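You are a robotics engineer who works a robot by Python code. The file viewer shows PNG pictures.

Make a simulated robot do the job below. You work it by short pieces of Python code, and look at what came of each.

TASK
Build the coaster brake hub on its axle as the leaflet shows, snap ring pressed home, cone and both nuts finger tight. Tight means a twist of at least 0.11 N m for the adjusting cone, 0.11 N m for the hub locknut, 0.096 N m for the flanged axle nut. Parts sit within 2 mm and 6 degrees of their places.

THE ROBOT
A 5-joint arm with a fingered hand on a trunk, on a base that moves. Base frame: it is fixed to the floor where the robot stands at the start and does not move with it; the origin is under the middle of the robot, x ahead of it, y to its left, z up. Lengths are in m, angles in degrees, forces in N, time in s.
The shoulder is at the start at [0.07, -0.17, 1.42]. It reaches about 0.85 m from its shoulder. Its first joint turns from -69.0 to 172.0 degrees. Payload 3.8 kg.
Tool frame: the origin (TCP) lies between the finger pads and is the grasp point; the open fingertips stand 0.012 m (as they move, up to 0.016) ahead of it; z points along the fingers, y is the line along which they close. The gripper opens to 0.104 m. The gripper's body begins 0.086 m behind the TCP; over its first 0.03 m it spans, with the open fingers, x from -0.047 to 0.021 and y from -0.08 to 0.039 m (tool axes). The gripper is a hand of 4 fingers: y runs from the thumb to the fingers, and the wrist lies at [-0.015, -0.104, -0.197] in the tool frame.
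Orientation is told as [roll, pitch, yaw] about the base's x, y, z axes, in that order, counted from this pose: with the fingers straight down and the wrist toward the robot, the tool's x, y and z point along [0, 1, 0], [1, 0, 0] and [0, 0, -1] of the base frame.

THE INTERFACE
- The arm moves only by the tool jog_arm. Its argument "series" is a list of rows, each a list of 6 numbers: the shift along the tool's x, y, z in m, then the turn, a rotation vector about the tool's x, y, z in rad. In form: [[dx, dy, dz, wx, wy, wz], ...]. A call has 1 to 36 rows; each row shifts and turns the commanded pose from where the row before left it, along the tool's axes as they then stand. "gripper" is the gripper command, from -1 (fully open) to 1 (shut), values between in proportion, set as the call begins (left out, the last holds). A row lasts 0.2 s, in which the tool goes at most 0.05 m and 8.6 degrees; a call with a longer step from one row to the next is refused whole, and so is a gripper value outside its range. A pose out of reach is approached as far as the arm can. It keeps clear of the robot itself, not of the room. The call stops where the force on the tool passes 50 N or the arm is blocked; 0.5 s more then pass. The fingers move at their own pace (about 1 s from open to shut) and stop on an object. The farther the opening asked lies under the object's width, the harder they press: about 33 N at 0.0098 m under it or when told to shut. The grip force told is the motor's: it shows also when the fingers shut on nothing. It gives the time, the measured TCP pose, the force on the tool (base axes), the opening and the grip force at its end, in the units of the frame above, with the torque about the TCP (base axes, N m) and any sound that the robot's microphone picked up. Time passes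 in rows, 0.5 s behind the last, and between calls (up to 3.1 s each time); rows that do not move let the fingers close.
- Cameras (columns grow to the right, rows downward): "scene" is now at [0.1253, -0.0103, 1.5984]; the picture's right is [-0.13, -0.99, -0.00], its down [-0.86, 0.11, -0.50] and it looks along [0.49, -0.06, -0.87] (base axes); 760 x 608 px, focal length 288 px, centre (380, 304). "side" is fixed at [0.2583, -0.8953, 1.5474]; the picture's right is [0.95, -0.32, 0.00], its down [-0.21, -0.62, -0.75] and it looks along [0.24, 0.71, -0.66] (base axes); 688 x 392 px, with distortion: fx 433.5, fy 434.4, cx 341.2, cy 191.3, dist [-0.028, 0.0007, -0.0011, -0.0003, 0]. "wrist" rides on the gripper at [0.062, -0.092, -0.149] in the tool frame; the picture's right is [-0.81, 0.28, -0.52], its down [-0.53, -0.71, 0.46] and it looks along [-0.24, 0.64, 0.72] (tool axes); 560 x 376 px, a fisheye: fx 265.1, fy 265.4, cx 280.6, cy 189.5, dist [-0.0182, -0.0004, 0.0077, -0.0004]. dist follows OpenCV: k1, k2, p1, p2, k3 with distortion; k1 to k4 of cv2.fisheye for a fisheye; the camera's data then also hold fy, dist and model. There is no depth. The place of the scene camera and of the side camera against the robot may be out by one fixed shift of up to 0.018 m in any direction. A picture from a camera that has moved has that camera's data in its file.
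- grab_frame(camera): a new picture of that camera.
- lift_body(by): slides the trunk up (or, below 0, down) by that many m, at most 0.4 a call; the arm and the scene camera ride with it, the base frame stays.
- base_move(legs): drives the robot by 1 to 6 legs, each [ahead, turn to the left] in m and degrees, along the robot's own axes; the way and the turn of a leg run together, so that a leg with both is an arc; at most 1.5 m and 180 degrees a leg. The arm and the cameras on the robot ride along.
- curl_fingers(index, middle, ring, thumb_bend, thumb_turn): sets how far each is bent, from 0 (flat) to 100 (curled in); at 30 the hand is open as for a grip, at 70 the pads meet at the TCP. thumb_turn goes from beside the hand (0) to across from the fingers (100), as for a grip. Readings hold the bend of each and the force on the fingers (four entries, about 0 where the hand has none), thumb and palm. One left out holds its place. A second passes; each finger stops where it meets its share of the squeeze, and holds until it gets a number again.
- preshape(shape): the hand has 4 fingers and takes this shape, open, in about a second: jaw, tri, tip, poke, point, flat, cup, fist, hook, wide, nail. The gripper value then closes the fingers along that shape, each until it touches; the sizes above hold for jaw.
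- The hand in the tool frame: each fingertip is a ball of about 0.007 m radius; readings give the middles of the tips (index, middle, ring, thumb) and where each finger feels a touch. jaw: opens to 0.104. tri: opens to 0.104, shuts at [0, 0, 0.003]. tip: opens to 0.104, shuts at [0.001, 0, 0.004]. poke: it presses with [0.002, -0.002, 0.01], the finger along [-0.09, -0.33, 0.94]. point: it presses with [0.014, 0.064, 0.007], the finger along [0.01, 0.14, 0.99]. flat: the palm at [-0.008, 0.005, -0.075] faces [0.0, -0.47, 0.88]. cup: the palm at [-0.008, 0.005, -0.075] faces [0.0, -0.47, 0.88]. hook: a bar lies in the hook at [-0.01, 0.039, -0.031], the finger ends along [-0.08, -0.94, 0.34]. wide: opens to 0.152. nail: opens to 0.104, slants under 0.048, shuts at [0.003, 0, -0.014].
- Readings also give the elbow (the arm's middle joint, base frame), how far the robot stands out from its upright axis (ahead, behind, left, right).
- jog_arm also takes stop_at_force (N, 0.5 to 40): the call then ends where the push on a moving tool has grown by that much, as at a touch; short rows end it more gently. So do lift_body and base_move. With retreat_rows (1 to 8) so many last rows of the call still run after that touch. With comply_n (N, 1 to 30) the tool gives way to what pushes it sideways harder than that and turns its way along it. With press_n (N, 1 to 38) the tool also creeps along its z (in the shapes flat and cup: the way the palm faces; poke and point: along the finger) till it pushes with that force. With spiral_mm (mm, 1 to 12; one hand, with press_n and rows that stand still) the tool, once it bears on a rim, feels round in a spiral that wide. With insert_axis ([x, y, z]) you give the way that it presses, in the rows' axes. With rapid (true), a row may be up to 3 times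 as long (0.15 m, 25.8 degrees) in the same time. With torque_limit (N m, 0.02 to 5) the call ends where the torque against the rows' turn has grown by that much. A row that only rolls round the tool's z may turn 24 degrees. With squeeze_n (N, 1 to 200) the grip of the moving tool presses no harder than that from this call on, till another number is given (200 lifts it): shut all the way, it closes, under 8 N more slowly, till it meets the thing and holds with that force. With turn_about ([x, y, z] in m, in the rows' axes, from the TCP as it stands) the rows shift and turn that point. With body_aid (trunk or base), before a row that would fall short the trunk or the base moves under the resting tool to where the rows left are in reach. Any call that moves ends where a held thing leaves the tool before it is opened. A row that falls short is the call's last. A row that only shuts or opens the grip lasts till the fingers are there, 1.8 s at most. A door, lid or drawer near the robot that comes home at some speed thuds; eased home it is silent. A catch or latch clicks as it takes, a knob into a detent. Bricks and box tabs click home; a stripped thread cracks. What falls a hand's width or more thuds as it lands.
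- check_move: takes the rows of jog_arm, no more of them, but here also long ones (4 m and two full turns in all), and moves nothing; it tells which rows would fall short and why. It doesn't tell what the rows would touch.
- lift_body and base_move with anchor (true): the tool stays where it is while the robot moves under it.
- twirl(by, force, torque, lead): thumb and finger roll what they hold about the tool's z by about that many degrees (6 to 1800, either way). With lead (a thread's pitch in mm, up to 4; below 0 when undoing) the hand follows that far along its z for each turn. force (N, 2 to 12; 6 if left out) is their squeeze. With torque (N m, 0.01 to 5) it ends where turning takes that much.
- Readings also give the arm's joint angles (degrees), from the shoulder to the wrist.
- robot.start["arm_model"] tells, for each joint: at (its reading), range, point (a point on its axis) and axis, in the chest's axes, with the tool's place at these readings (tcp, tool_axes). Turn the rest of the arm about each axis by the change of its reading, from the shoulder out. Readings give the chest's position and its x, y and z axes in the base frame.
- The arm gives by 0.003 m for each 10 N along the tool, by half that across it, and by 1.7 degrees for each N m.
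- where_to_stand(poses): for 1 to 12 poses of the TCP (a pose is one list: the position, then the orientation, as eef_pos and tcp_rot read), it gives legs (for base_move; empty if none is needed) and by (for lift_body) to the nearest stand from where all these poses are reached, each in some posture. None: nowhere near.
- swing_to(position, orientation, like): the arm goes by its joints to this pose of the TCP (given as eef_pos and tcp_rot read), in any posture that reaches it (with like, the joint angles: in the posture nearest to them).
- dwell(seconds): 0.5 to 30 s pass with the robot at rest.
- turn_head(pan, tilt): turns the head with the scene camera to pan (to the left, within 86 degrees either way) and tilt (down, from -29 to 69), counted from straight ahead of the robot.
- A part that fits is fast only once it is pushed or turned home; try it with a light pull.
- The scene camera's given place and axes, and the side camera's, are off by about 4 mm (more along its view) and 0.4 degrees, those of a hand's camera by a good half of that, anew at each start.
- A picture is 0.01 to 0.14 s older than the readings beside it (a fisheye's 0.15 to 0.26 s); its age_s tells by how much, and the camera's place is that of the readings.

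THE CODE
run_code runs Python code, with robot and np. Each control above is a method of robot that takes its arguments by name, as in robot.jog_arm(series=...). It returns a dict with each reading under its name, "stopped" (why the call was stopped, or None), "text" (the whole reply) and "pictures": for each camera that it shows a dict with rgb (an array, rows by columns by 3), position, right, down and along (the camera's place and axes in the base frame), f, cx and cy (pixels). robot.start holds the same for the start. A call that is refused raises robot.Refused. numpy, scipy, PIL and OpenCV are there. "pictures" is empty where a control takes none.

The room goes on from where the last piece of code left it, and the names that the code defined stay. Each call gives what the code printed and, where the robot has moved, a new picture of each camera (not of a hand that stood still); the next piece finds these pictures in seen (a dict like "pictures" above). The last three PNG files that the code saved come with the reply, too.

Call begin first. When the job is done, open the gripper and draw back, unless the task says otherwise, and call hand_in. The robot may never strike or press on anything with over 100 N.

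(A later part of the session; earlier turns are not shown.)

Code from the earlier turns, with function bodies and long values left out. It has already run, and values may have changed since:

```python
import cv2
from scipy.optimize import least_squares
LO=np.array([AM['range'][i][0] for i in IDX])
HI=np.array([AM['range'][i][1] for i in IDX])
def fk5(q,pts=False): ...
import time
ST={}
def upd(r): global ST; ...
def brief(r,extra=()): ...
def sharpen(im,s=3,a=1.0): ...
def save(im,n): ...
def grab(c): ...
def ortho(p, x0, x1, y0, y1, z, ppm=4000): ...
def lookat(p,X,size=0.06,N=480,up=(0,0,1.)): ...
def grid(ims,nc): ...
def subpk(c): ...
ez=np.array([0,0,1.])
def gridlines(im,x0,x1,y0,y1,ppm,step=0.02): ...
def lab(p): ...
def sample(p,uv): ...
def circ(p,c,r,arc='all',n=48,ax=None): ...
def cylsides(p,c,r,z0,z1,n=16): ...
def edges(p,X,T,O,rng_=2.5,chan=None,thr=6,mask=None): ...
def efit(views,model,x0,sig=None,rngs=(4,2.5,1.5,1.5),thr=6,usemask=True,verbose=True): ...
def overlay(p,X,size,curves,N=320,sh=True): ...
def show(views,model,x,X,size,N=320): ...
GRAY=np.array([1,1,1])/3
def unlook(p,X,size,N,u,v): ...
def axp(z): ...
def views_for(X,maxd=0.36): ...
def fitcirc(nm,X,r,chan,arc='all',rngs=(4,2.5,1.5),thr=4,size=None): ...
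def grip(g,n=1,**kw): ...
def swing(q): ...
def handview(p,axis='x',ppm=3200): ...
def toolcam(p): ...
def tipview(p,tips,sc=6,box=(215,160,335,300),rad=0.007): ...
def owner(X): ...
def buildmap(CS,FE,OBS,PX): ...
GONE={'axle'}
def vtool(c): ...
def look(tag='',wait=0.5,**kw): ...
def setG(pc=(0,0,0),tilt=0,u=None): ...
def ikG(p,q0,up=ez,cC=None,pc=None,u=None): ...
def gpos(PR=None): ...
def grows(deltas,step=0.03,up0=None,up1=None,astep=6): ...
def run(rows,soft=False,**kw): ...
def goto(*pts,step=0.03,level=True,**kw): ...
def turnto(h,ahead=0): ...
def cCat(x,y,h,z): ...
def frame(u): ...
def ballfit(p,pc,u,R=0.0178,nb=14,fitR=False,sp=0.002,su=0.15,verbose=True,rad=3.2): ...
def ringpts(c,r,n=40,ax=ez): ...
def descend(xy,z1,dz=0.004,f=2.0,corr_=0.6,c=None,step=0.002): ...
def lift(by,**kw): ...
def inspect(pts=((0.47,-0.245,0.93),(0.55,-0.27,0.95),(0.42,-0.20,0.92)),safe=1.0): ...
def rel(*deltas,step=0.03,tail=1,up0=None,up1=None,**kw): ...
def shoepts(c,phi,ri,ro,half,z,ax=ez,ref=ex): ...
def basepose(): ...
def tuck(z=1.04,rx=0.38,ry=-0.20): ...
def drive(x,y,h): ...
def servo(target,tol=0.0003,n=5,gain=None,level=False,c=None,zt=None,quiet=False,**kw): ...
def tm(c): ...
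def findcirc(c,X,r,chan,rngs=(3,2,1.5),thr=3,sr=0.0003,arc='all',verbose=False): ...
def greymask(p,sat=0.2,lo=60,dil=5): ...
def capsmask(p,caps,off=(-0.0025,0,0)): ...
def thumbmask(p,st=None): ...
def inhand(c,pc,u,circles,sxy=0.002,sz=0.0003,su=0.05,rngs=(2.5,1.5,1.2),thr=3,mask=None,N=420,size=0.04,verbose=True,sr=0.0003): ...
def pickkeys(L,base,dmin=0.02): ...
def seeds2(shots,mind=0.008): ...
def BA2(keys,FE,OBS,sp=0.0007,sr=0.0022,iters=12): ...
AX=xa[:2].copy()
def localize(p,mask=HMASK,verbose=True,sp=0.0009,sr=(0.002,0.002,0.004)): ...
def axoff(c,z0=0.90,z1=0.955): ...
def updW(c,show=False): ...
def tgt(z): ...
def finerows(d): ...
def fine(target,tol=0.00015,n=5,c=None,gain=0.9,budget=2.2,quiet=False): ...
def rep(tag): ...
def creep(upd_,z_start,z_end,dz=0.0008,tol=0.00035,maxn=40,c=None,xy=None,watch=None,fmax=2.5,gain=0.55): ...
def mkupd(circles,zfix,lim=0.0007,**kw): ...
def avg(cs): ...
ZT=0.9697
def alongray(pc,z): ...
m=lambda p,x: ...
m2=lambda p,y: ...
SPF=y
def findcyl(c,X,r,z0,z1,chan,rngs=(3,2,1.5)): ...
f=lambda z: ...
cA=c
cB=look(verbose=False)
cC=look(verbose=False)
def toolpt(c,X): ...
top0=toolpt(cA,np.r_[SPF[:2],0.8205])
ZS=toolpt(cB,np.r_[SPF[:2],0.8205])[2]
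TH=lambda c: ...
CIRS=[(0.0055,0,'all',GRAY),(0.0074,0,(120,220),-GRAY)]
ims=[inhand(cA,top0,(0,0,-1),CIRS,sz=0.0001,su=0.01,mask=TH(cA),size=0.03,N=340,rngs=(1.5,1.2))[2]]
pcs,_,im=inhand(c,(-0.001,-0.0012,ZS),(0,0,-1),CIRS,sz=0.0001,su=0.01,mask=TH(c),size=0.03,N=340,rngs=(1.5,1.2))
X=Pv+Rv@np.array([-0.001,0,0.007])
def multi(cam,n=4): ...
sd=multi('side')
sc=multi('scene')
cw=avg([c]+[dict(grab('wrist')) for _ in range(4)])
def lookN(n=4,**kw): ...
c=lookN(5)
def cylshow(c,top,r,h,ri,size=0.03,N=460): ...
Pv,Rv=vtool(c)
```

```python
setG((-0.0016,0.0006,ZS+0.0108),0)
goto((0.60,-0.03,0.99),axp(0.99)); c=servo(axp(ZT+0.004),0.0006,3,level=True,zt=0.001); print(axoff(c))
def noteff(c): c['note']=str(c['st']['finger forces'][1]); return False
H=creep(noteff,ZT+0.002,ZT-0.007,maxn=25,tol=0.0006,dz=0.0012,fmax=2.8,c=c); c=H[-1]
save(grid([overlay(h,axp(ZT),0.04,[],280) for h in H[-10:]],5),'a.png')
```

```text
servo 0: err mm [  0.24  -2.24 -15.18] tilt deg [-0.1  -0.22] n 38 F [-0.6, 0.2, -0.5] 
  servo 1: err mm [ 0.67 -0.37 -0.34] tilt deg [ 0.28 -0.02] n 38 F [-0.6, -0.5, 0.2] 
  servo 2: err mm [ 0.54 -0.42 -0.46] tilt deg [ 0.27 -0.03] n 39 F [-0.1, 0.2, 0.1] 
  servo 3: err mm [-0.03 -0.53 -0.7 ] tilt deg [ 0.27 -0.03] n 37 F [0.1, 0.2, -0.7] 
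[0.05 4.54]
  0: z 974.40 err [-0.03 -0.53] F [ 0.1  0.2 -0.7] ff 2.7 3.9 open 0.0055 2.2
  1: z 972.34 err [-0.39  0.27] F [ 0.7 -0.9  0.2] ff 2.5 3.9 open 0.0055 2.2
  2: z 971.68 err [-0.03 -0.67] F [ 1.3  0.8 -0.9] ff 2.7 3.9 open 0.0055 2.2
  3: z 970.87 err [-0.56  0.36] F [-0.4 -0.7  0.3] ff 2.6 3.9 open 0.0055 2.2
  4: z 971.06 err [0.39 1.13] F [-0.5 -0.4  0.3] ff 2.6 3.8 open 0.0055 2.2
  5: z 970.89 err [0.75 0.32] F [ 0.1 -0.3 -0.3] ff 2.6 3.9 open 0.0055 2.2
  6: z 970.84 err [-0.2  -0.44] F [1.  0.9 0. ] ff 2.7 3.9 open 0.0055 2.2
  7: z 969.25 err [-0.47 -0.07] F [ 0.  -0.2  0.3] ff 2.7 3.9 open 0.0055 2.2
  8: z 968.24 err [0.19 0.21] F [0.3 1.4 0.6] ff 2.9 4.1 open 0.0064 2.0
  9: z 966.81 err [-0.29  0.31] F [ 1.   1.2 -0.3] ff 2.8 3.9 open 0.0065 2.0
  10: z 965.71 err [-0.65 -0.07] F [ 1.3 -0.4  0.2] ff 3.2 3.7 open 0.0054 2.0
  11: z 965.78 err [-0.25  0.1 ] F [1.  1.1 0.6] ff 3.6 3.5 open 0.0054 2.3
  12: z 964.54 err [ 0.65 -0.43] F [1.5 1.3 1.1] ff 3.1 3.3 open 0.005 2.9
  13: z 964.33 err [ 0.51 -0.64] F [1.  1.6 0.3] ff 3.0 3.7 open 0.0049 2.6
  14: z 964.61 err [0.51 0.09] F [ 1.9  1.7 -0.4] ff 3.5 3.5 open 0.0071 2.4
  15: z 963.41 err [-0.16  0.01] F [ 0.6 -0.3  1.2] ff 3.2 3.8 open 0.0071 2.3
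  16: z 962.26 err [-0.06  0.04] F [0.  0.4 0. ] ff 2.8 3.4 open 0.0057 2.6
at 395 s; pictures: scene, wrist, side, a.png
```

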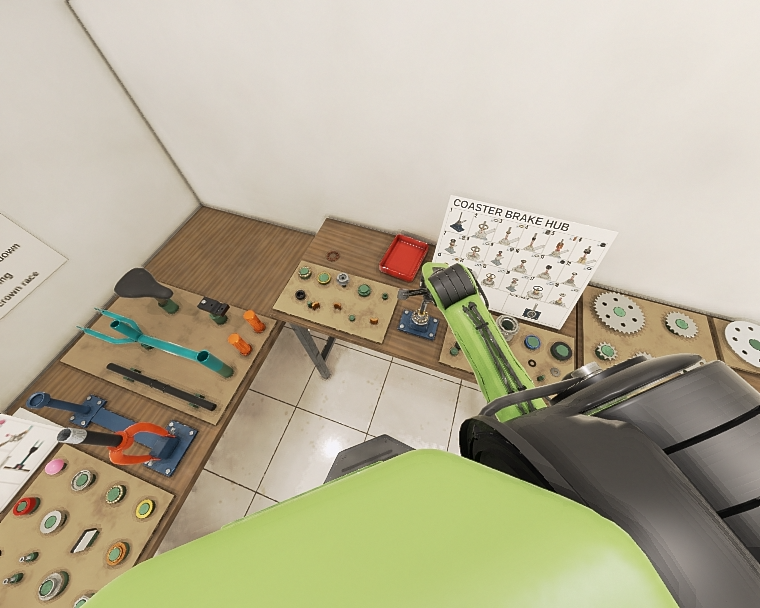

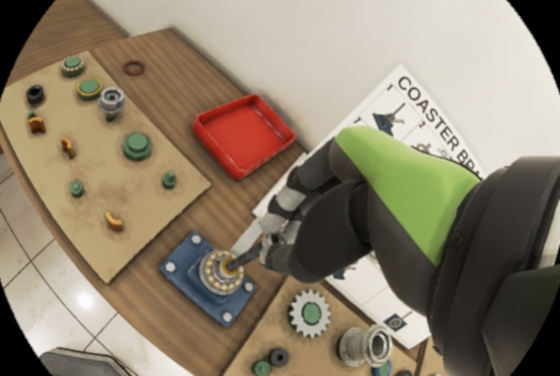

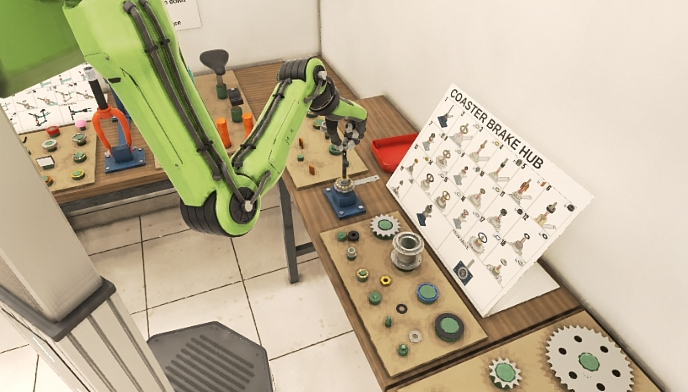

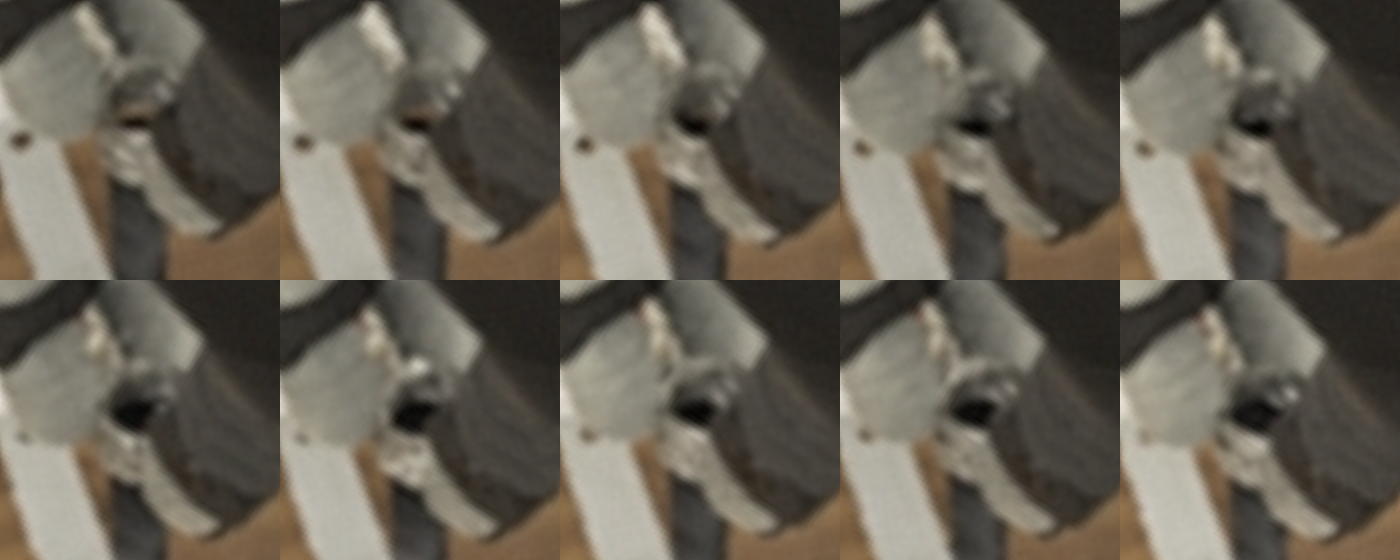

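```python
def slide(z1,dz=0.006,fmax=5,c=None,kF=0.00012,kv=0.5,xy=None):
    c=c or look(verbose=False); xy=AX if xy is None else np.array(xy)
    for i in range(40):
        p,up=gpos(vtool(c)); F=np.array(ST['ft_force'])
        if p[2]<z1+0.0007: break
        e=(xy-p[:2])*kv+np.sign(F[:2])*np.maximum(np.abs(F[:2])-0.6,0)*kF
        r=rel((e[0],e[1],max(-dz,z1-p[2])),step=0.002,soft=True); c=look(verbose=False); p,up=gpos(vtool(c))
        print(f'  z {p[2]*1000:.1f}',np.round((xy-p[:2])*1000,2),ST['ft_force'],ST['finger forces'],ST['opening'])
        if r['stopped'] or np.linalg.norm(ST['ft_force'])>fmax: break
    return c
c1=slide(0.905,c=c)
r=grip(0.4,3); c=look(verbose=False); brief(ST,['finger forces'])
save(grid([overlay(h,axp(0.90),0.10,[],500) for h in(c1,c)],2),'a.png')
```

```text
z 956.5 [-0.33  0.09] [0.8, 1.5, -0.1] [3.2, 2.5, 0.0, 0.1, 4.0, 0.0] 0.0064
  z 950.7 [-0.23 -0.07] [-0.2, 0.6, -0.4] [3.1, 2.7, 0.1, 0.0, 4.1, 0.0] 0.0065
  z 944.6 [-0.41  0.12] [-0.1, 0.0, -0.4] [3.2, 2.5, 0.0, 0.0, 4.2, 0.1] 0.0065
  z 938.8 [-0.05  0.06] [1.1, 1.0, -0.2] [3.2, 2.8, 0.1, 0.0, 4.1, 0.1] 0.0066
  z 932.6 [-0.46  0.19] [0.2, 0.6, 0.1] [3.1, 2.6, 0.1, 0.1, 4.2, 0.0] 0.0066
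  z 926.5 [-0.21  0.05] [0.5, -0.2, 0.2] [3.1, 2.8, 0.0, 0.1, 4.1, 0.1] 0.0066
  z 920.6 [-0.25  0.26] [-0.1, 0.8, 0.0] [3.2, 2.8, 0.0, 0.1, 4.1, 0.0] 0.0061
  z 914.5 [-0.53 -0.1 ] [-0.6, -0.5, -0.4] [2.7, 3.1, 0.0, 0.0, 4.0, 0.0] 0.0063
  z 908.7 [0.23 0.03] [1.6, 1.2, 0.1] [3.8, 3.4, 0.0, 0.0, 3.8, 0.0] 0.0072
  z 904.1 [-0.26  0.2 ] [0.1, 0.9, -0.3] [3.3, 2.8, 0.1, 0.1, 4.1, 0.0] 0.0077
time:413.4 | stopped:None | eef_pos:[0.5225, -0.1481, 0.9171] | tcp_rot:[0.0, 0.0, 20.8] | ft_force:[0.2, 0.4, 0.8] | ft_torque:[0.01, 0.01, 0.04] | opening:0.0305 | grip_force:0.1 | finger forces:[0.0, 0.0, 0.1, 0.0, 0.0, 0.1]
at 413 s; pictures: scene, wrist, side, a.png
```

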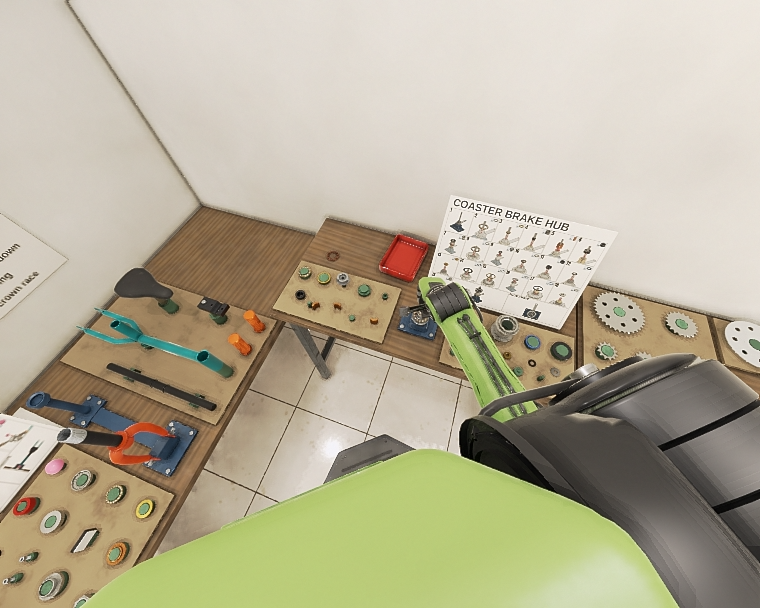

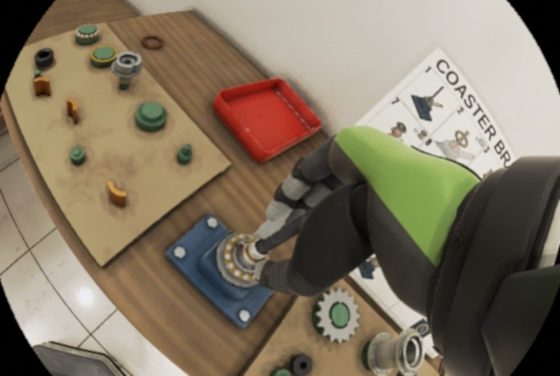

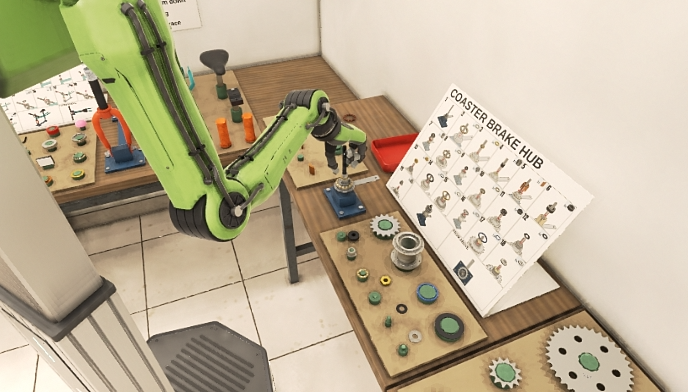

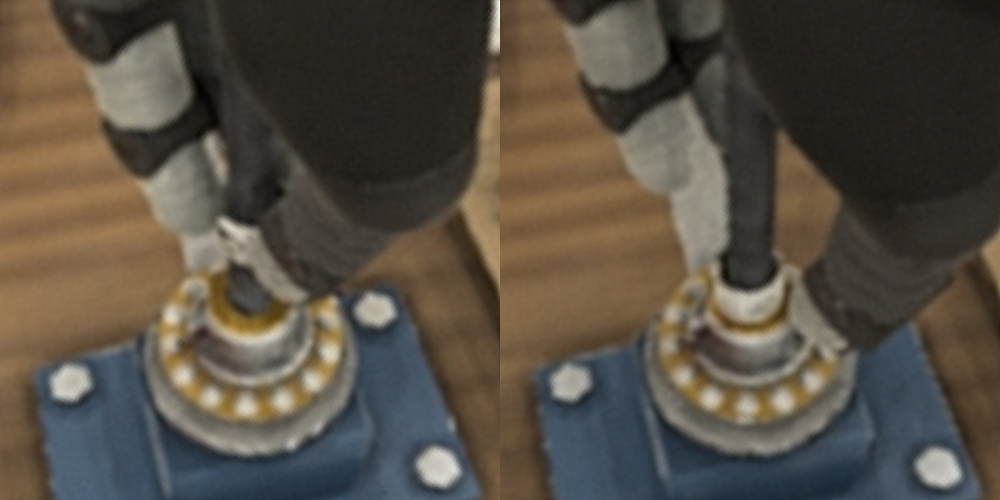

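```python
setG((0,0,0.0035),0)
r=rel((0,0,-0.028),step=0.002,stop_at_force=2.0,soft=True); c=look(verbose=False); print('axle tip in tool',toolpt(c,axp(ZT))*1000); brief(ST,['finger forces','touch'])
rel((0,0,0.11),step=0.01)
upd(robot.preshape(shape='tip')); grip(0.3,1)
r=turnto(22)
V=[]
for p in [(0.58,-0.20,1.0),(0.59,-0.22,0.94),(0.53,-0.25,0.92),(0.62,-0.15,1.0),(0.62,-0.12,0.95)]:
    if p==(0.62,-0.15,1.0): goto((0.53,-0.25,1.0))
    goto(p); V.append(lookN(4)); print(V[-1]['position'],V[-1]['n'])
VL=V
ims=[gridlines(sharpen(ortho(c,AX[0]-0.025,AX[0]+0.025,AX[1]-0.025,AX[1]+0.025,0.8735,9000),6,1.2),0,0,0,0,1) for c in V]
for im in ims:
    for a_ in (97,217,337):
        for rr in (0.0165,0.018): cv2.circle(im,(int(225-rr*9000*np.sin(np.radians(a_))),int(225-rr*9000*np.cos(np.radians(a_)))),2,(255,0,255),-1)
save(grid(ims,3),'a.png')
```

```text
axle tip in tool [ -1.0237   0.9508 -79.9799]
time:417.1 | stopped:None | eef_pos:[0.5218, -0.1488, 0.8884] | tcp_rot:[-0.1, 0.2, 22.2] | ft_force:[0.5, -0.3, -0.4] | ft_torque:[0.01, 0.02, 0.02] | opening:0.0305 | grip_force:0.1 | finger forces:[0.0, 0.0, 0.1, 0.0, 0.0, 0.4] | touch:None
[ 0.4735 -0.1689  1.1529] 46
[ 0.4854 -0.1845  1.0928] 78
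[ 0.4244 -0.2114  1.0749] 109
[ 0.5111 -0.1284  1.1523] 38
[ 0.5067 -0.1087  1.1033] 33
at 434 s; pictures: scene, wrist, side, a.png
```

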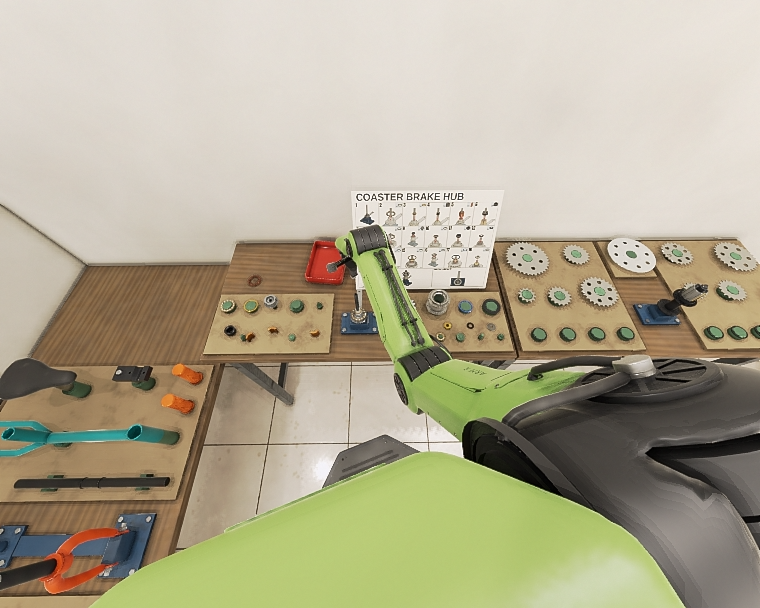

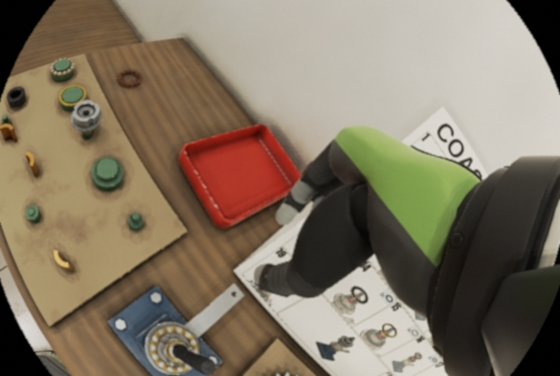

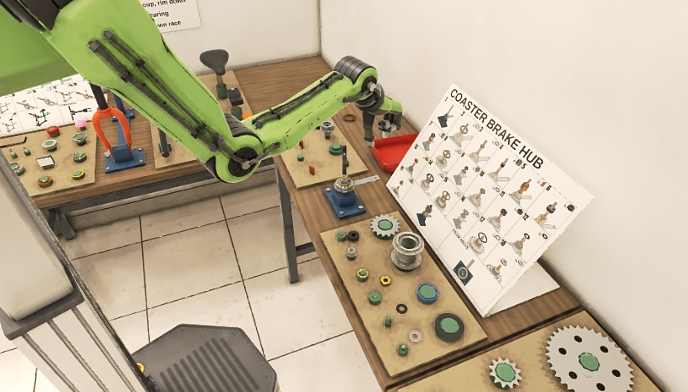

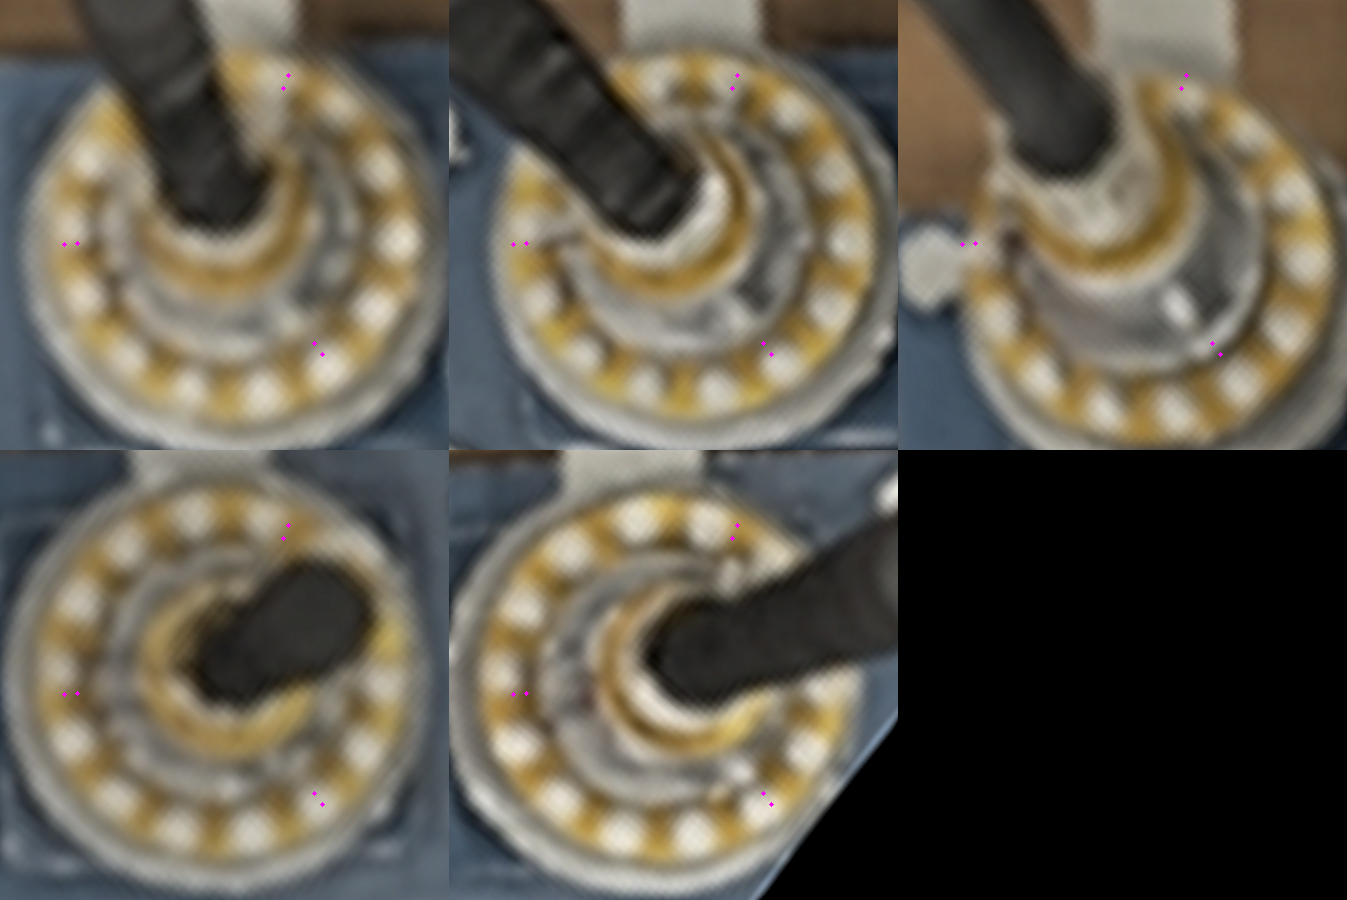

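```python
def sampleman(u,n=6000,seed=1):
    rg=np.random.default_rng(seed); out=[]
    for k in range(n):
        q=rg.uniform(LO+6,HI-6); q[3]=0;q[4]=0
        # solve wrist joints for u vertical
        for s0 in ([-60,30],[40,70],[-60,-60],[40,-90],[-90,150]):
            w=np.array(s0,float)
            for it in range(12):
                q[3:]=w; R=fk5(q)[1]; e=R@u-ez
                if np.linalg.norm(e)<1e-4: break
                Jw=np.array([(fk5(q+0.01*np.eye(5)[j])[1]@u-R@u)/0.01 for j in(3,4)]).T
                w=w-np.clip(np.linalg.lstsq(Jw,e,rcond=1e-3)[0],-30,30)
            if np.linalg.norm(e)<1e-4 and np.all(q>LO+6) and np.all(q<HI-6):
                P=fk5(q)[0]
                if P[0]>0.2 and -0.66<P[2]<-0.15 and not any(np.abs(q-o).max()<1 for o in out[-4:]): out.append(q.copy())
    return np.array(out)
def cond(q,u):
    P,R=fk5(q); Jc=[]
    for j in range(5):
        P2,R2=fk5(q+0.01*np.eye(5)[j]); Jc.append(np.r_[P2-P,0.2*(R2@u-R@u)[:2]]/np.radians(0.01))
    Ji=np.linalg.inv(np.array(Jc).T); return np.degrees(np.linalg.norm(Ji[:,:3],2))*0.01   # deg of joint travel per cm
t0=time.time()
def uT(t): return np.array([np.sin(np.radians(t)),0,-np.cos(np.radians(t))])
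MAN={t:sampleman(uT(t),5000) for t in (0,15,30)}
INFO={}
for t,Q in MAN.items():
    I=[]
    for q in Q:
        P,R,pts=fk5(q,True); I.append(np.r_[P,np.degrees(np.arctan2(R[1,1],R[0,1])),cond(q,uT(t)),pts[2]])
    INFO[t]=np.array(I); print(t,len(Q),time.time()-t0)
def stands(X,yaw,t,top=4,ref=(0.0,-0.24),pr=True):
    I=INFO[t]; Q=MAN[t]; h=(yaw-I[:,3]+180)%360-180; ca,sa=np.cos(np.radians(h)),np.sin(np.radians(h))
    bx=X[0]-(ca*I[:,0]-sa*I[:,1]); by=X[1]-(sa*I[:,0]+ca*I[:,1]); bz=X[2]-I[:,2]; ez_=bz+I[:,7]
    ok=(bx<0.14)&(by<0.03)&(by>-0.75)&(bx>-0.3)&(bz<1.46)&(bz>1.12)&(ez_>1.03)&(I[:,4]<8)&(Q[:,1]>-6)&(np.abs(h)<100)&(np.hypot(bx-0.43,by-0.27)>0.40)&(np.hypot(bx-0.48,by+0.56)>0.40)
    k=np.where(ok)[0]; k=k[np.argsort(I[k,4]*0.05+np.hypot(bx[k]-ref[0],by[k]-ref[1]))]
    if pr:
        print(f' yaw {yaw} tilt {t}: {len(k)} stands')
        for i in k[:top]: print('    base',np.round([bx[i],by[i],h[i],bz[i]],2),'q',np.round(Q[i]),'cond',round(I[i,4],1))
    return [(bx[i],by[i],h[i],bz[i],Q[i]) for i in k]
for nm,X,yaws in [('seat272',axp(0.893),(2.5,)),('seat32',axp(0.893),(122.5,-57.5)),('seat152',axp(0.893),(62.5,-117.5)),('shoe1',(0.46,0.164,0.834),(147,-32.8)),('shoe2',(0.484,0.1,0.834),(97,-83)),('shoe3',(0.474,-0.024,0.834),(-71.5,108.5))]:
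    print(nm)
    for yw in yaws:
        for t in (0,15,30): stands(X,yw,t,2)
```

```text
0 897 665.2208926677704
15 936 667.8857464790344
30 1060 670.6953458786011
seat272
 yaw 2.5 tilt 0: 99 stands
    base [-0.04 -0.19 41.    1.34] q [ -2.  26. 110. -80.  46.] cond 3.7
    base [-0.   -0.19 45.02  1.34] q [-12.  31. 120. -83.  56.] cond 4.3
 yaw 2.5 tilt 15: 116 stands
    base [ 0.02 -0.23 41.76  1.4 ] q [-13.  20. 109. -59.  55.] cond 3.5
    base [-0.01 -0.21 25.26  1.41] q [  1.   3.  97. -58.  29.] cond 3.4
 yaw 2.5 tilt 30: 124 stands
    base [-0.01 -0.27 55.84  1.44] q [-23.  33.  95. -32.  88.] cond 3.8
    base [ 0.04 -0.22 47.96  1.45] q [-28.  28. 102. -30.  79.] cond 3.5
seat32
 yaw 122.5 tilt 0: 5 stands
    base [-0.14 -0.43 96.51  1.28] q [-58.  84.  38.  67.  63.] cond 6.2
    base [-0.19 -0.25 78.8   1.21] q [-60.  93.  33.  82.  56.] cond 7.1
 yaw 122.5 tilt 15: 5 stands
    base [-0.12 -0.41 92.19  1.2 ] q [-60.  93.  33.  86.  76.] cond 7.0
    base [-0.09 -0.42 82.8   1.2 ] q [-57. 104.  51.  73.  79.] cond 7.8
 yaw 122.5 tilt 30: 3 stands
    base [-0.07 -0.43 95.98  1.18] q [-60.  93.  33.  96.  88.] cond 7.4
    base [-0.01 -0.47 92.64  1.21] q [-57.  99.  52.  79.  92.] cond 6.7
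 yaw -57.5 tilt 0: 2 stands
    base [-0.23 -0.24 65.49  1.37] q [ 27.  42.  42. -83.  98.] cond 7.0
    base [-0.25  0.01 44.8   1.37] q [ 27.  42.  42. -71.  82.] cond 7.4
 yaw -57.5 tilt 15: 6 stands
    base [-0.13 -0.06 41.77  1.35] q [  0.  39.  95. -88. 106.] cond 5.2
    base [-0.18  0.   32.6   1.3 ] q [ 15.  37.  87. -87.  90.] cond 4.3
 yaw -57.5 tilt 30: 18 stands
    base [-0.12 -0.02 37.06  1.31] q [-10.  46. 107. -79. 121.] cond 4.8
    base [-0.26 -0.25 60.39  1.29] q [ 12.  46.  77. -81. 121.] cond 4.8
seat152
 yaw 62.5 tilt 0: 16 stands
    base [ 0.14 -0.22 67.77  1.46] q [-49.  38. 111. -26.  42.] cond 4.4
    base [ 0.09 -0.36 82.9   1.45] q [-43.  46. 104. -31.  61.] cond 5.5
 yaw 62.5 tilt 15: 22 stands
    base [-0.03 -0.31 85.55  1.45] q [-49.  59.  72.  15.  87.] cond 5.6
    base [-0.12 -0.23 78.8   1.4 ] q [-51.  68.  58.  33.  90.] cond 5.7
 yaw 62.5 tilt 30: 48 stands
    base [ 0.02 -0.26 79.73  1.43] q [-52.  59.  75.  29.  90.] cond 4.1
    base [-0.07 -0.22 76.45  1.37] q [-51.  68.  58.  47.  98.] cond 4.2
 yaw -117.5 tilt 0: 3 stands
    base [-0.24 -0.07 65.88  1.19] q [  54.   62.   16. -108.  120.] cond 6.2
    base [-0.23 -0.02 59.33  1.25] q [  52.   56.   13. -100.  121.] cond 6.1
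 yaw -117.5 tilt 15: 7 stands
    base [-0.25 -0.25 80.63  1.22] q [  50.   61.   13. -103.  143.] cond 4.9
    base [-0.25 -0.21 76.65  1.22] q [  49.   60.   17. -104.  141.] cond 5.0
 yaw -117.5 tilt 30: 7 stands
    base [-0.25 -0.22 78.15  1.31] q [ 35.  53.  20. -93. 160.] cond 4.2
    base [-0.21 -0.36 86.64  1.26] q [  39.   53.   26. -108.  164.] cond 5.1
shoe1
 yaw 147 tilt 0: 0 stands
 yaw 147 tilt 15: 0 stands
 yaw 147 tilt 30: 0 stands
 yaw -32.8 tilt 0: 4 stands
    base [ 0.02 -0.11 95.48  1.45] q [-12.  29.  80. -91. 129.] cond 5.4
    base [-0.19 -0.23 90.19  1.32] q [ 27.  42.  42. -83.  98.] cond 7.0
 yaw -32.8 tilt 15: 2 stands
    base [-0.26  0.03 58.33  1.3 ] q [ 13.  37.  74. -73.  92.] cond 5.1
    base [-0.28 -0.3  93.35  1.18] q [ 41.  53.  35. -75.  96.] cond 8.0
 yaw -32.8 tilt 30: 3 stands
    base [-0.22 -0.22 84.31  1.27] q [  8.  46.  74. -74. 124.] cond 5.3
    base [-0.26 -0.14 79.6   1.32] q [  3.  45.  65. -59. 124.] cond 6.4
shoe2
 yaw 97 tilt 0: 2 stands
    base [ 0.08 -0.48 93.33  1.12] q [-51. 130.  88.   5. 127.] cond 7.5
    base [-0.21 -0.06 75.75  1.22] q [-54.  93.  57.  46.  76.] cond 7.9
 yaw 97 tilt 15: 11 stands
    base [-0.02 -0.17 97.18  1.35] q [-56.  70.  71.  32.  79.] cond 5.7
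    base [-0.02 -0.2  97.21  1.34] q [-56.  73.  73.  29.  82.] cond 6.4
 yaw 97 tilt 30: 18 stands
    base [ 0.03 -0.19 99.93  1.32] q [-56.  70.  71.  42.  90.] cond 4.6
    base [ 0.03 -0.21 98.75  1.31] q [-56.  73.  73.  40.  92.] cond 5.0
 yaw -83 tilt 0: 5 stands
    base [-0.2  -0.22 93.83  1.2 ] q [  52.   56.   13. -100.  121.] cond 6.1
    base [-0.21 -0.19 88.99  1.23] q [ 49.  52.  13. -97. 122.] cond 6.3
 yaw -83 tilt 15: 3 stands
    base [-0.    0.02 74.63  1.45] q [-14.  26.  81. -97. 162.] cond 4.8
    base [-0.23 -0.23 89.75  1.18] q [  41.   53.   35. -104.  132.] cond 5.4
 yaw -83 tilt 30: 2 stands
    base [-0.21 -0.28 96.67  1.24] q [ 28.  51.  36. -95. 152.] cond 4.5
    base [-0.29 -0.23 97.63  1.19] q [ 35.  60.  21. -84. 142.] cond 4.9
shoe3
 yaw -71.5 tilt 0: 4 stands
    base [ 0.05 -0.16 75.37  1.44] q [  -9.   21.   86. -107.  145.] cond 4.2
    base [-0.05 -0.24 74.88  1.41] q [  11.   26.   66. -106.  135.] cond 6.7
 yaw -71.5 tilt 15: 7 stands
    base [ 0.01 -0.2  86.13  1.45] q [-14.  26.  81. -97. 162.] cond 4.8
    base [-0.03 -0.17 80.5   1.44] q [-12.  29.  80. -95. 156.] cond 5.4
 yaw -71.5 tilt 30: 3 stands
    base [-0.25 -0.21 73.89  1.27] q [  8.  46.  74. -95. 144.] cond 5.8
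    base [-0.29 -0.41 97.61  1.2 ] q [ 31.  57.  30. -84. 138.] cond 5.2
 yaw 108.5 tilt 0: 4 stands
    base [-0.09 -0.17 81.45  1.33] q [-60.  78.  76.  31.  55.] cond 8.0
    base [-0.23 -0.14 82.51  1.22] q [-58.  84.  38.  67.  63.] cond 6.2
 yaw 108.5 tilt 15: 7 stands
    base [-0.01 -0.29 95.    1.32] q [-60.  78.  76.  35.  75.] cond 6.6
    base [-0.17 -0.28 94.5   1.21] q [-58.  84.  38.  72.  81.] cond 5.6
 yaw 108.5 tilt 30: 10 stands
    base [ 0.04 -0.32 99.04  1.3 ] q [-60.  78.  76.  45.  87.] cond 5.4
    base [-0.07 -0.35 91.82  1.18] q [-54.  93.  57.  67.  98.] cond 5.4
at 434 s; pictures: none, as the robot has not moved
```

```python
def yawof(R): return np.degrees(np.arctan2(R[1,1],R[0,1]))
def wrap(a): return (a+180)%360-180
def solvestand(X,yaw,tilt,bxy,q0,h0,z0,pc=(0,0,0.0035),wz=1.0,fixh=False):
    u=uT(tilt); pc=np.array(pc)
    def f(v):
        q=v[:5]; c,C=cCat(bxy[0],bxy[1],h0 if fixh else v[5],v[6]/100); P,R=fk5(q); P=c+C@(P+R@pc); R=C@R
        lim=np.maximum(0,np.maximum(LO+12-q,q-HI+12))
        return np.r_[(P-X)*1000,(R@u-ez)*200,wrap(yawof(R)-yaw)*3,lim*0.05,(v[6]/100-z0)*wz,(v[5]-h0)*0.001,max(0,v[6]-146)*2,max(0,118-v[6])*2]
    r=least_squares(f,np.r_[np.clip(q0,LO+1,HI-1),h0,z0*100],bounds=(np.r_[LO,-180,100],np.r_[HI,180,149]),max_nfev=60)
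    return r.x[:5],r.x[5],r.x[6]/100,np.linalg.norm(r.fun[:7])
def tryst(nm,X,yaw,tilt,bxy,q0,h0,zs=(1.25,1.35,1.44)):
    for z0 in zs:
        q,h,z,e=solvestand(np.array(X),yaw,tilt,bxy,np.array(q0,float),h0,z0,wz=3)
        print(f'  {nm} base {bxy} h {h:.0f} z {z:.2f} q',np.round(q),f'e {e:.1f} cond {cond(q,uT(tilt)):.1f} elbow z {z+fk5(q,True)[2][2][2]:.2f}')
t0=time.time()
for b in [(0.008,-0.24),(-0.1,-0.12),(-0.05,-0.03)]:
    tryst('pick1',(0.458,0.162,0.831),-32.8,38,b,[0,45,80,-70,125],80,(1.33,))
    tryst('seat32',(0.531,-0.142,0.89),-57.5,38,b,[-5,45,95,-75,120],45,(1.33,))
    tryst('pick3',(0.477,-0.023,0.831),108.5,38,b,[-58,78,76,45,90],95,(1.3,))
    tryst('seat152',(0.514,-0.143,0.89),62.5,38,b,[-52,60,75,30,90],78,(1.38,))
    tryst('pick2',(0.481,0.10,0.831),97,12,b,[-56,72,72,30,80],95,(1.3,))
print(time.time()-t0)
```

```text
  pick1 base (0.008, -0.24) h 102 z 1.23 q [ -25.   52.  118. -106.  165.] e 0.0 cond 21.3 elbow z 1.03
  seat32 base (0.008, -0.24) h 71 z 1.25 q [ -36.   57.  137. -115.  171.] e 0.0 cond 33.8 elbow z 1.08
  pick3 base (0.008, -0.24) h 79 z 1.20 q [-58.  98.  79.  58.  95.] e 0.0 cond 6.7 elbow z 1.20
  seat152 base (0.008, -0.24) h 73 z 1.38 q [-53.  67.  76.  38.  98.] e 0.0 cond 4.4 elbow z 1.28
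  pick2 base (0.008, -0.24) h 92 z 1.30 q [-54.  85.  87.  15.  88.] e 0.0 cond 11.5 elbow z 1.26
  pick1 base (-0.1, -0.12) h 85 z 1.24 q [-31.  59. 117. -89. 161.] e 0.0 cond 27.8 elbow z 1.07
  seat32 base (-0.1, -0.12) h 55 z 1.30 q [-32.  61. 116. -84. 160.] e 0.0 cond 42.1 elbow z 1.14
  pick3 base (-0.1, -0.12) h 81 z 1.18 q [-65.  89.  47.  88.  86.] e 0.0 cond 8.0 elbow z 1.15
  seat152 base (-0.1, -0.12) h 76 z 1.32 q [-51.  66.  35.  77. 100.] e 0.0 cond 3.9 elbow z 1.21
  pick2 base (-0.1, -0.12) h 83 z 1.28 q [-56.  86.  70.  37.  81.] e 0.0 cond 7.5 elbow z 1.24
  pick1 base (-0.05, -0.03) h 76 z 1.18 q [ -42.   68.  139. -100.  169.] e 0.0 cond 33.6 elbow z 1.07
  seat32 base (-0.05, -0.03) h 41 z 1.26 q [-37.  69. 128. -84. 160.] e 0.0 cond 70.2 elbow z 1.14
  pick3 base (-0.05, -0.03) h 58 z 1.18 q [-66. 108.  70.  75.  83.] e 0.0 cond 18.3 elbow z 1.20
  seat152 base (-0.05, -0.03) h 73 z 1.34 q [-55.  61.  34.  81.  92.] e 0.0 cond 5.1 elbow z 1.22
  pick2 base (-0.05, -0.03) h 101 z 1.40 q [-58.  53.  53.  47.  63.] e 0.0 cond 4.3 elbow z 1.26
3.20424222946167
at 434 s; pictures: none, as the robot has not moved
```

```python
def basefrom(q,X,yaw,pc=np.array([0,0,0.0035])):
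    P,R,pts=fk5(q,True); P=P+R@pc; h=wrap(yaw-yawof(R)); ca,sa=np.cos(np.radians(h)),np.sin(np.radians(h))
    return np.array([X[0]-(ca*P[0]-sa*P[1]),X[1]-(sa*P[0]+ca*P[1]),h,X[2]-P[2]]),R,pts
def beststand(nm,X,yaw,tilt,seeds_,ref=(0,-0.24),wref=4):
    u=uT(tilt); out=[]
    def f(q):
        b,R,pts=basefrom(q,X,yaw); lim=np.maximum(0,np.maximum(LO+12-q,q-HI+12)); pen=lambda v:max(0,v)
        return np.r_[(R@u-ez)[:2]*300,lim*0.3,min(cond(q,u),30)*0.8,pen(b[0]-0.12)*200,pen(b[1]-0.0)*200,pen(-0.7-b[1])*100,pen(b[3]-1.45)*200,pen(1.22-b[3])*100,pen(1.06-b[3]-pts[2][2])*200,pen(abs(b[2])-105)*0.3,pen(-5-q[1])*0.5,pen(25-q[2])*0.3,(b[:2]-ref)*wref]
    for q0 in seeds_:
        r=least_squares(f,np.array(q0,float),bounds=(LO,HI),max_nfev=40); q=r.x; b=basefrom(q,X,yaw)[0]
        if r.cost<22 and not any(np.abs(q-o[1]).max()<8 for o in out): out.append((r.cost,q,b))
    for cst,q,b in sorted(out,key=lambda o:o[0])[:2]: print(f'{nm} yaw {yaw} tilt {tilt}: cost {cst:.1f} base',np.round(b,2),'q',np.round(q),f'cond {cond(q,u):.1f}')
    if not out: print(nm,yaw,tilt,'none')
S_MAIN=[[10,30,80,-65,80],[-10,22,85,-100,150],[10,45,70,-75,125]]; S_OUT=[[-52,65,60,50,90],[-55,90,50,70,70],[-50,45,90,-10,50]]
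t0=time.time()
for tl in (38,5): beststand('pick1 o2',(0.458,0.162,0.831),-32.8,tl,S_MAIN)
for tl in (38,5): beststand('seat32 o2',(0.531,-0.142,0.89),-57.5,tl-5,S_MAIN)
for tl in (38,5): beststand('pick3 o2',(0.477,-0.023,0.831),108.5,tl,S_OUT)
for tl in (38,5): beststand('seat152 o2',(0.514,-0.143,0.89),62.5,tl-5,S_OUT+[[10,-4,80,-55,-5]])
for tl in (0,12): beststand('pick2 o1',(0.481,0.10,0.831),97,tl,S_OUT)
for tl in (0,12,25): beststand('pick3 o1',(0.477,-0.023,0.831),-71.5,tl,S_MAIN)
for tl in (5,17,30): beststand('seat152 o1',(0.514,-0.143,0.89),-117.5,tl,S_MAIN)
for tl in (5,17): beststand('seat32 o1',(0.531,-0.142,0.89),122.5,tl,S_OUT)
print(time.time()-t0)
```

```text
pick1 o2 yaw -32.8 tilt 38: cost 10.8 base [-0.28  0.   64.6   1.28] q [ -7.  49.  82. -53. 127.] cond 5.5
pick1 o2 yaw -32.8 tilt 38: cost 11.3 base [ -0.13  -0.4  106.12   1.27] q [  4.  51.  64. -74. 145.] cond 5.8
pick1 o2 yaw -32.8 tilt 5: cost 4.1 base [  0.09   0.   105.91   1.43] q [-44.  28. 106. -90. 155.] cond 3.3
pick1 o2 yaw -32.8 tilt 5: cost 10.6 base [-0.25  0.   63.66  1.31] q [ 14.  38.  71. -82.  89.] cond 5.5
seat32 o2 yaw -57.5 tilt 33: cost 7.0 base [-0.15  0.   34.2   1.31] q [ -4.  44.  99. -71. 116.] cond 4.4
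seat32 o2 yaw -57.5 tilt 33: cost 7.2 base [-0.19 -0.39 74.95  1.28] q [  8.  48.  82. -92. 136.] cond 4.6
seat32 o2 yaw -57.5 tilt 0: cost 6.0 base [ 0.12 -0.14 70.57  1.45] q [ -34.   29.  112. -103.  139.] cond 4.2
seat32 o2 yaw -57.5 tilt 0: cost 8.6 base [-0.18  0.   37.99  1.29] q [ 22.  40.  77. -97.  81.] cond 4.9
pick3 o2 yaw 108.5 tilt 38: cost 5.8 base [ -0.01  -0.38 106.41   1.23] q [-54.  78.  49.  73. 100.] cond 4.2
pick3 o2 yaw 108.5 tilt 5: cost 5.0 base [  0.12  -0.23 107.89   1.45] q [-58.  42.  83.  14.  45.] cond 3.5
seat152 o2 yaw 62.5 tilt 33: cost 3.5 base [ 0.01 -0.29 87.85  1.45] q [-49.  52.  61.  38.  92.] cond 3.3
seat152 o2 yaw 62.5 tilt 0: cost 4.5 base [ 0.12 -0.51 54.81  1.39] q [  8.  -5.  95. -66.  -9.] cond 3.4
seat152 o2 yaw 62.5 tilt 0: cost 6.0 base [ 0.12 -0.37 82.43  1.45] q [-39.  38. 109. -39.  53.] cond 4.2
pick2 o1 yaw 97 tilt 0: cost 4.1 base [ 0.12 -0.07 95.57  1.45] q [-54.  38.  92.  -1.  37.] cond 3.4
pick2 o1 yaw 97 tilt 12: cost 4.2 base [  0.12  -0.12 106.48   1.45] q [-56.  42.  82.  14.  57.] cond 3.4
pick3 o1 yaw -71.5 tilt 0: cost 3.9 base [ 0.12 -0.01 72.31  1.43] q [ -35.   21.  107. -103.  151.] cond 3.2
pick3 o1 yaw -71.5 tilt 12: cost 4.8 base [ 0.04 -0.01 75.51  1.44] q [-36.  28.  99. -92. 162.] cond 3.7
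pick3 o1 yaw -71.5 tilt 12: cost 9.5 base [-0.22 -0.42 96.68  1.22] q [ 42.  53.  24. -93. 126.] cond 5.3
pick3 o1 yaw -71.5 tilt 25: cost 7.6 base [ -0.17  -0.51 105.49   1.22] q [ 34.  53.  31. -94. 143.] cond 4.6
pick3 o1 yaw -71.5 tilt 25: cost 11.0 base [-0.11  0.   73.6   1.44] q [-30.  39.  81. -75. 166.] cond 5.2
seat152 o1 yaw -117.5 tilt 5: cost 14.0 base [ 0.01  0.   36.28  1.45] q [   4.   23.   79. -113.  147.] cond 5.1
seat152 o1 yaw -117.5 tilt 17: cost 12.2 base [ 0.02  0.   43.44  1.45] q [  -8.   27.   88. -111.  163.] cond 5.1
seat152 o1 yaw -117.5 tilt 30: cost 5.7 base [-0.28 -0.26 82.28  1.22] q [  39.   60.   25. -103.  155.] cond 4.0
seat32 o1 yaw 122.5 tilt 5: cost 10.3 base [  0.05  -0.38 109.35   1.45] q [-62.  58.  64.  40.  50.] cond 4.5
seat32 o1 yaw 122.5 tilt 17: cost 11.1 base [ -0.03  -0.57 107.11   1.22] q [-56.  90.  36.  77.  87.] cond 5.6
23.870619297027588
at 434 s; pictures: none, as the robot has not moved
```

```python
def beststand(nm,X,yaw,tilt,seeds_,ref=(0.05,-0.15),wref=3,hmax=170,ymax=0.0,xmax=0.12):
    u=uT(tilt); out=[]
    def f(q):
        b,R,pts=basefrom(q,X,yaw); lim=np.maximum(0,np.maximum(LO+12-q,q-HI+12)); pen=lambda v:max(0,v)
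        return np.r_[(R@u-ez)[:2]*300,lim*0.4,min(cond(q,u),30)*0.8,pen(b[0]-xmax)*200,pen(b[1]-ymax)*200,pen(-0.7-b[1])*100,pen(b[3]-1.44)*200,pen(1.22-b[3])*100,pen(1.06-b[3]-pts[2][2])*200,pen(abs(b[2])-hmax)*0.3,pen(0-q[1])*0.5,pen(25-q[2])*0.3,(b[:2]-ref)*wref]
    for q0 in seeds_:
        r=least_squares(f,np.array(q0,float),bounds=(LO,HI),max_nfev=40); q=r.x; b=basefrom(q,X,yaw)[0]
        if r.cost<22 and not any(np.abs(q-o[1]).max()<8 for o in out): out.append((r.cost,q,b))
    out.sort(key=lambda o:o[0])
    for cst,q,b in out[:2]: print(f'{nm} yaw {yaw} tilt {tilt}: cost {cst:.1f} base',np.round(b,2),'q',np.round(q),f'cond {cond(q,u):.1f}')
    if not out: print(nm,yaw,tilt,'none')
    return out
S_OUT=[[-52,65,60,50,90],[-54,38,92,0,37],[-50,20,80,0,20]]
for tl in (0,10): beststand('pick1 o1',(0.458,0.162,0.831),147,tl,S_OUT)
for tl in (0,10): beststand('pick2 o1',(0.481,0.10,0.831),97,tl,S_OUT)
for tl in (5,15): beststand('seat32 o1',(0.531,-0.142,0.89),122.5,tl,S_OUT)
for tl in (10,20): beststand('pick3 o1',(0.477,-0.023,0.831),-71.5,tl,S_MAIN)
for tl in (10,15,20,25): beststand('seat152 o1',(0.514,-0.143,0.89),-117.5,tl,S_MAIN+[[-8,27,88,-108,160]])
for tl in (0,10): beststand('pick1 o2',(0.458,0.162,0.831),-32.8,tl,S_MAIN)
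```

```text
pick1 o1 yaw 147 tilt 0: cost 6.6 base [  0.12  -0.29 140.85   1.41] q [-56.  51.  52.  43.  46.] cond 4.4
pick1 o1 yaw 147 tilt 10: cost 9.6 base [  0.12  -0.39 144.3    1.3 ] q [-58.  65.  35.  66.  68.] cond 5.1
pick2 o1 yaw 97 tilt 0: cost 4.3 base [ 0.12 -0.07 94.96  1.44] q [-54.  40.  94.  -3.  39.] cond 3.6
pick2 o1 yaw 97 tilt 0: cost 5.0 base [-0.02 -0.02 94.1   1.44] q [-55.  49.  69.  24.  47.] cond 3.9
pick2 o1 yaw 97 tilt 10: cost 4.2 base [  0.12  -0.14 105.75   1.44] q [-55.  44.  85.   9.  57.] cond 3.6
seat32 o1 yaw 122.5 tilt 5: cost 7.2 base [  0.06  -0.52 124.42   1.44] q [-55.  57.  46.  47.  61.] cond 4.5
seat32 o1 yaw 122.5 tilt 15: cost 6.9 base [  0.12  -0.57 130.35   1.42] q [-55.  58.  46.  52.  73.] cond 4.3
pick3 o1 yaw -71.5 tilt 10: cost 4.1 base [ 0.06  0.   74.76  1.44] q [-38.  27. 102. -93. 161.] cond 3.5
pick3 o1 yaw -71.5 tilt 10: cost 11.6 base [-0.3   0.   54.2   1.27] q [ 25.  43.  55. -88. 107.] cond 5.8
pick3 o1 yaw -71.5 tilt 20: cost 7.7 base [-0.06  0.   72.24  1.44] q [-31.  35.  88. -82. 163.] cond 4.7
pick3 o1 yaw -71.5 tilt 20: cost 10.5 base [-0.29  0.   54.11  1.29] q [ 14.  43.  65. -83. 120.] cond 5.5
seat152 o1 yaw -117.5 tilt 10: cost 17.6 base [-0.02  0.   38.97  1.45] q [   4.   26.   78. -111.  151.] cond 5.9
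seat152 o1 yaw -117.5 tilt 15: cost 8.2 base [-0.28 -0.04 63.11  1.22] q [  45.   59.   24. -101.  132.] cond 4.9
seat152 o1 yaw -117.5 tilt 15: cost 16.5 base [-0.    0.   41.7   1.45] q [  -2.   27.   84. -111.  158.] cond 5.7
seat152 o1 yaw -117.5 tilt 20: cost 7.2 base [-0.29 -0.12 69.86  1.22] q [  43.   59.   24. -101.  140.] cond 4.6
seat152 o1 yaw -117.5 tilt 20: cost 16.6 base [-0.01  0.   44.73  1.44] q [  -5.   29.   84. -109.  164.] cond 6.1
seat152 o1 -117.5 25 none
pick1 o2 yaw -32.8 tilt 0: cost 3.5 base [  0.12   0.   105.12   1.43] q [-40.  24. 106. -96. 149.] cond 3.2
pick1 o2 yaw -32.8 tilt 0: cost 11.0 base [-0.26  0.   64.75  1.3 ] q [ 19.  39.  65. -85.  84.] cond 5.7
pick1 o2 yaw -32.8 tilt 10: cost 3.9 base [  0.08  -0.04 109.33   1.44] q [-43.  30. 102. -87. 161.] cond 3.5
pick1 o2 yaw -32.8 tilt 10: cost 9.4 base [-0.24  0.   63.11  1.32] q [ 10.  38.  76. -79.  95.] cond 5.3
at 434 s; pictures: none, as the robot has not moved
```

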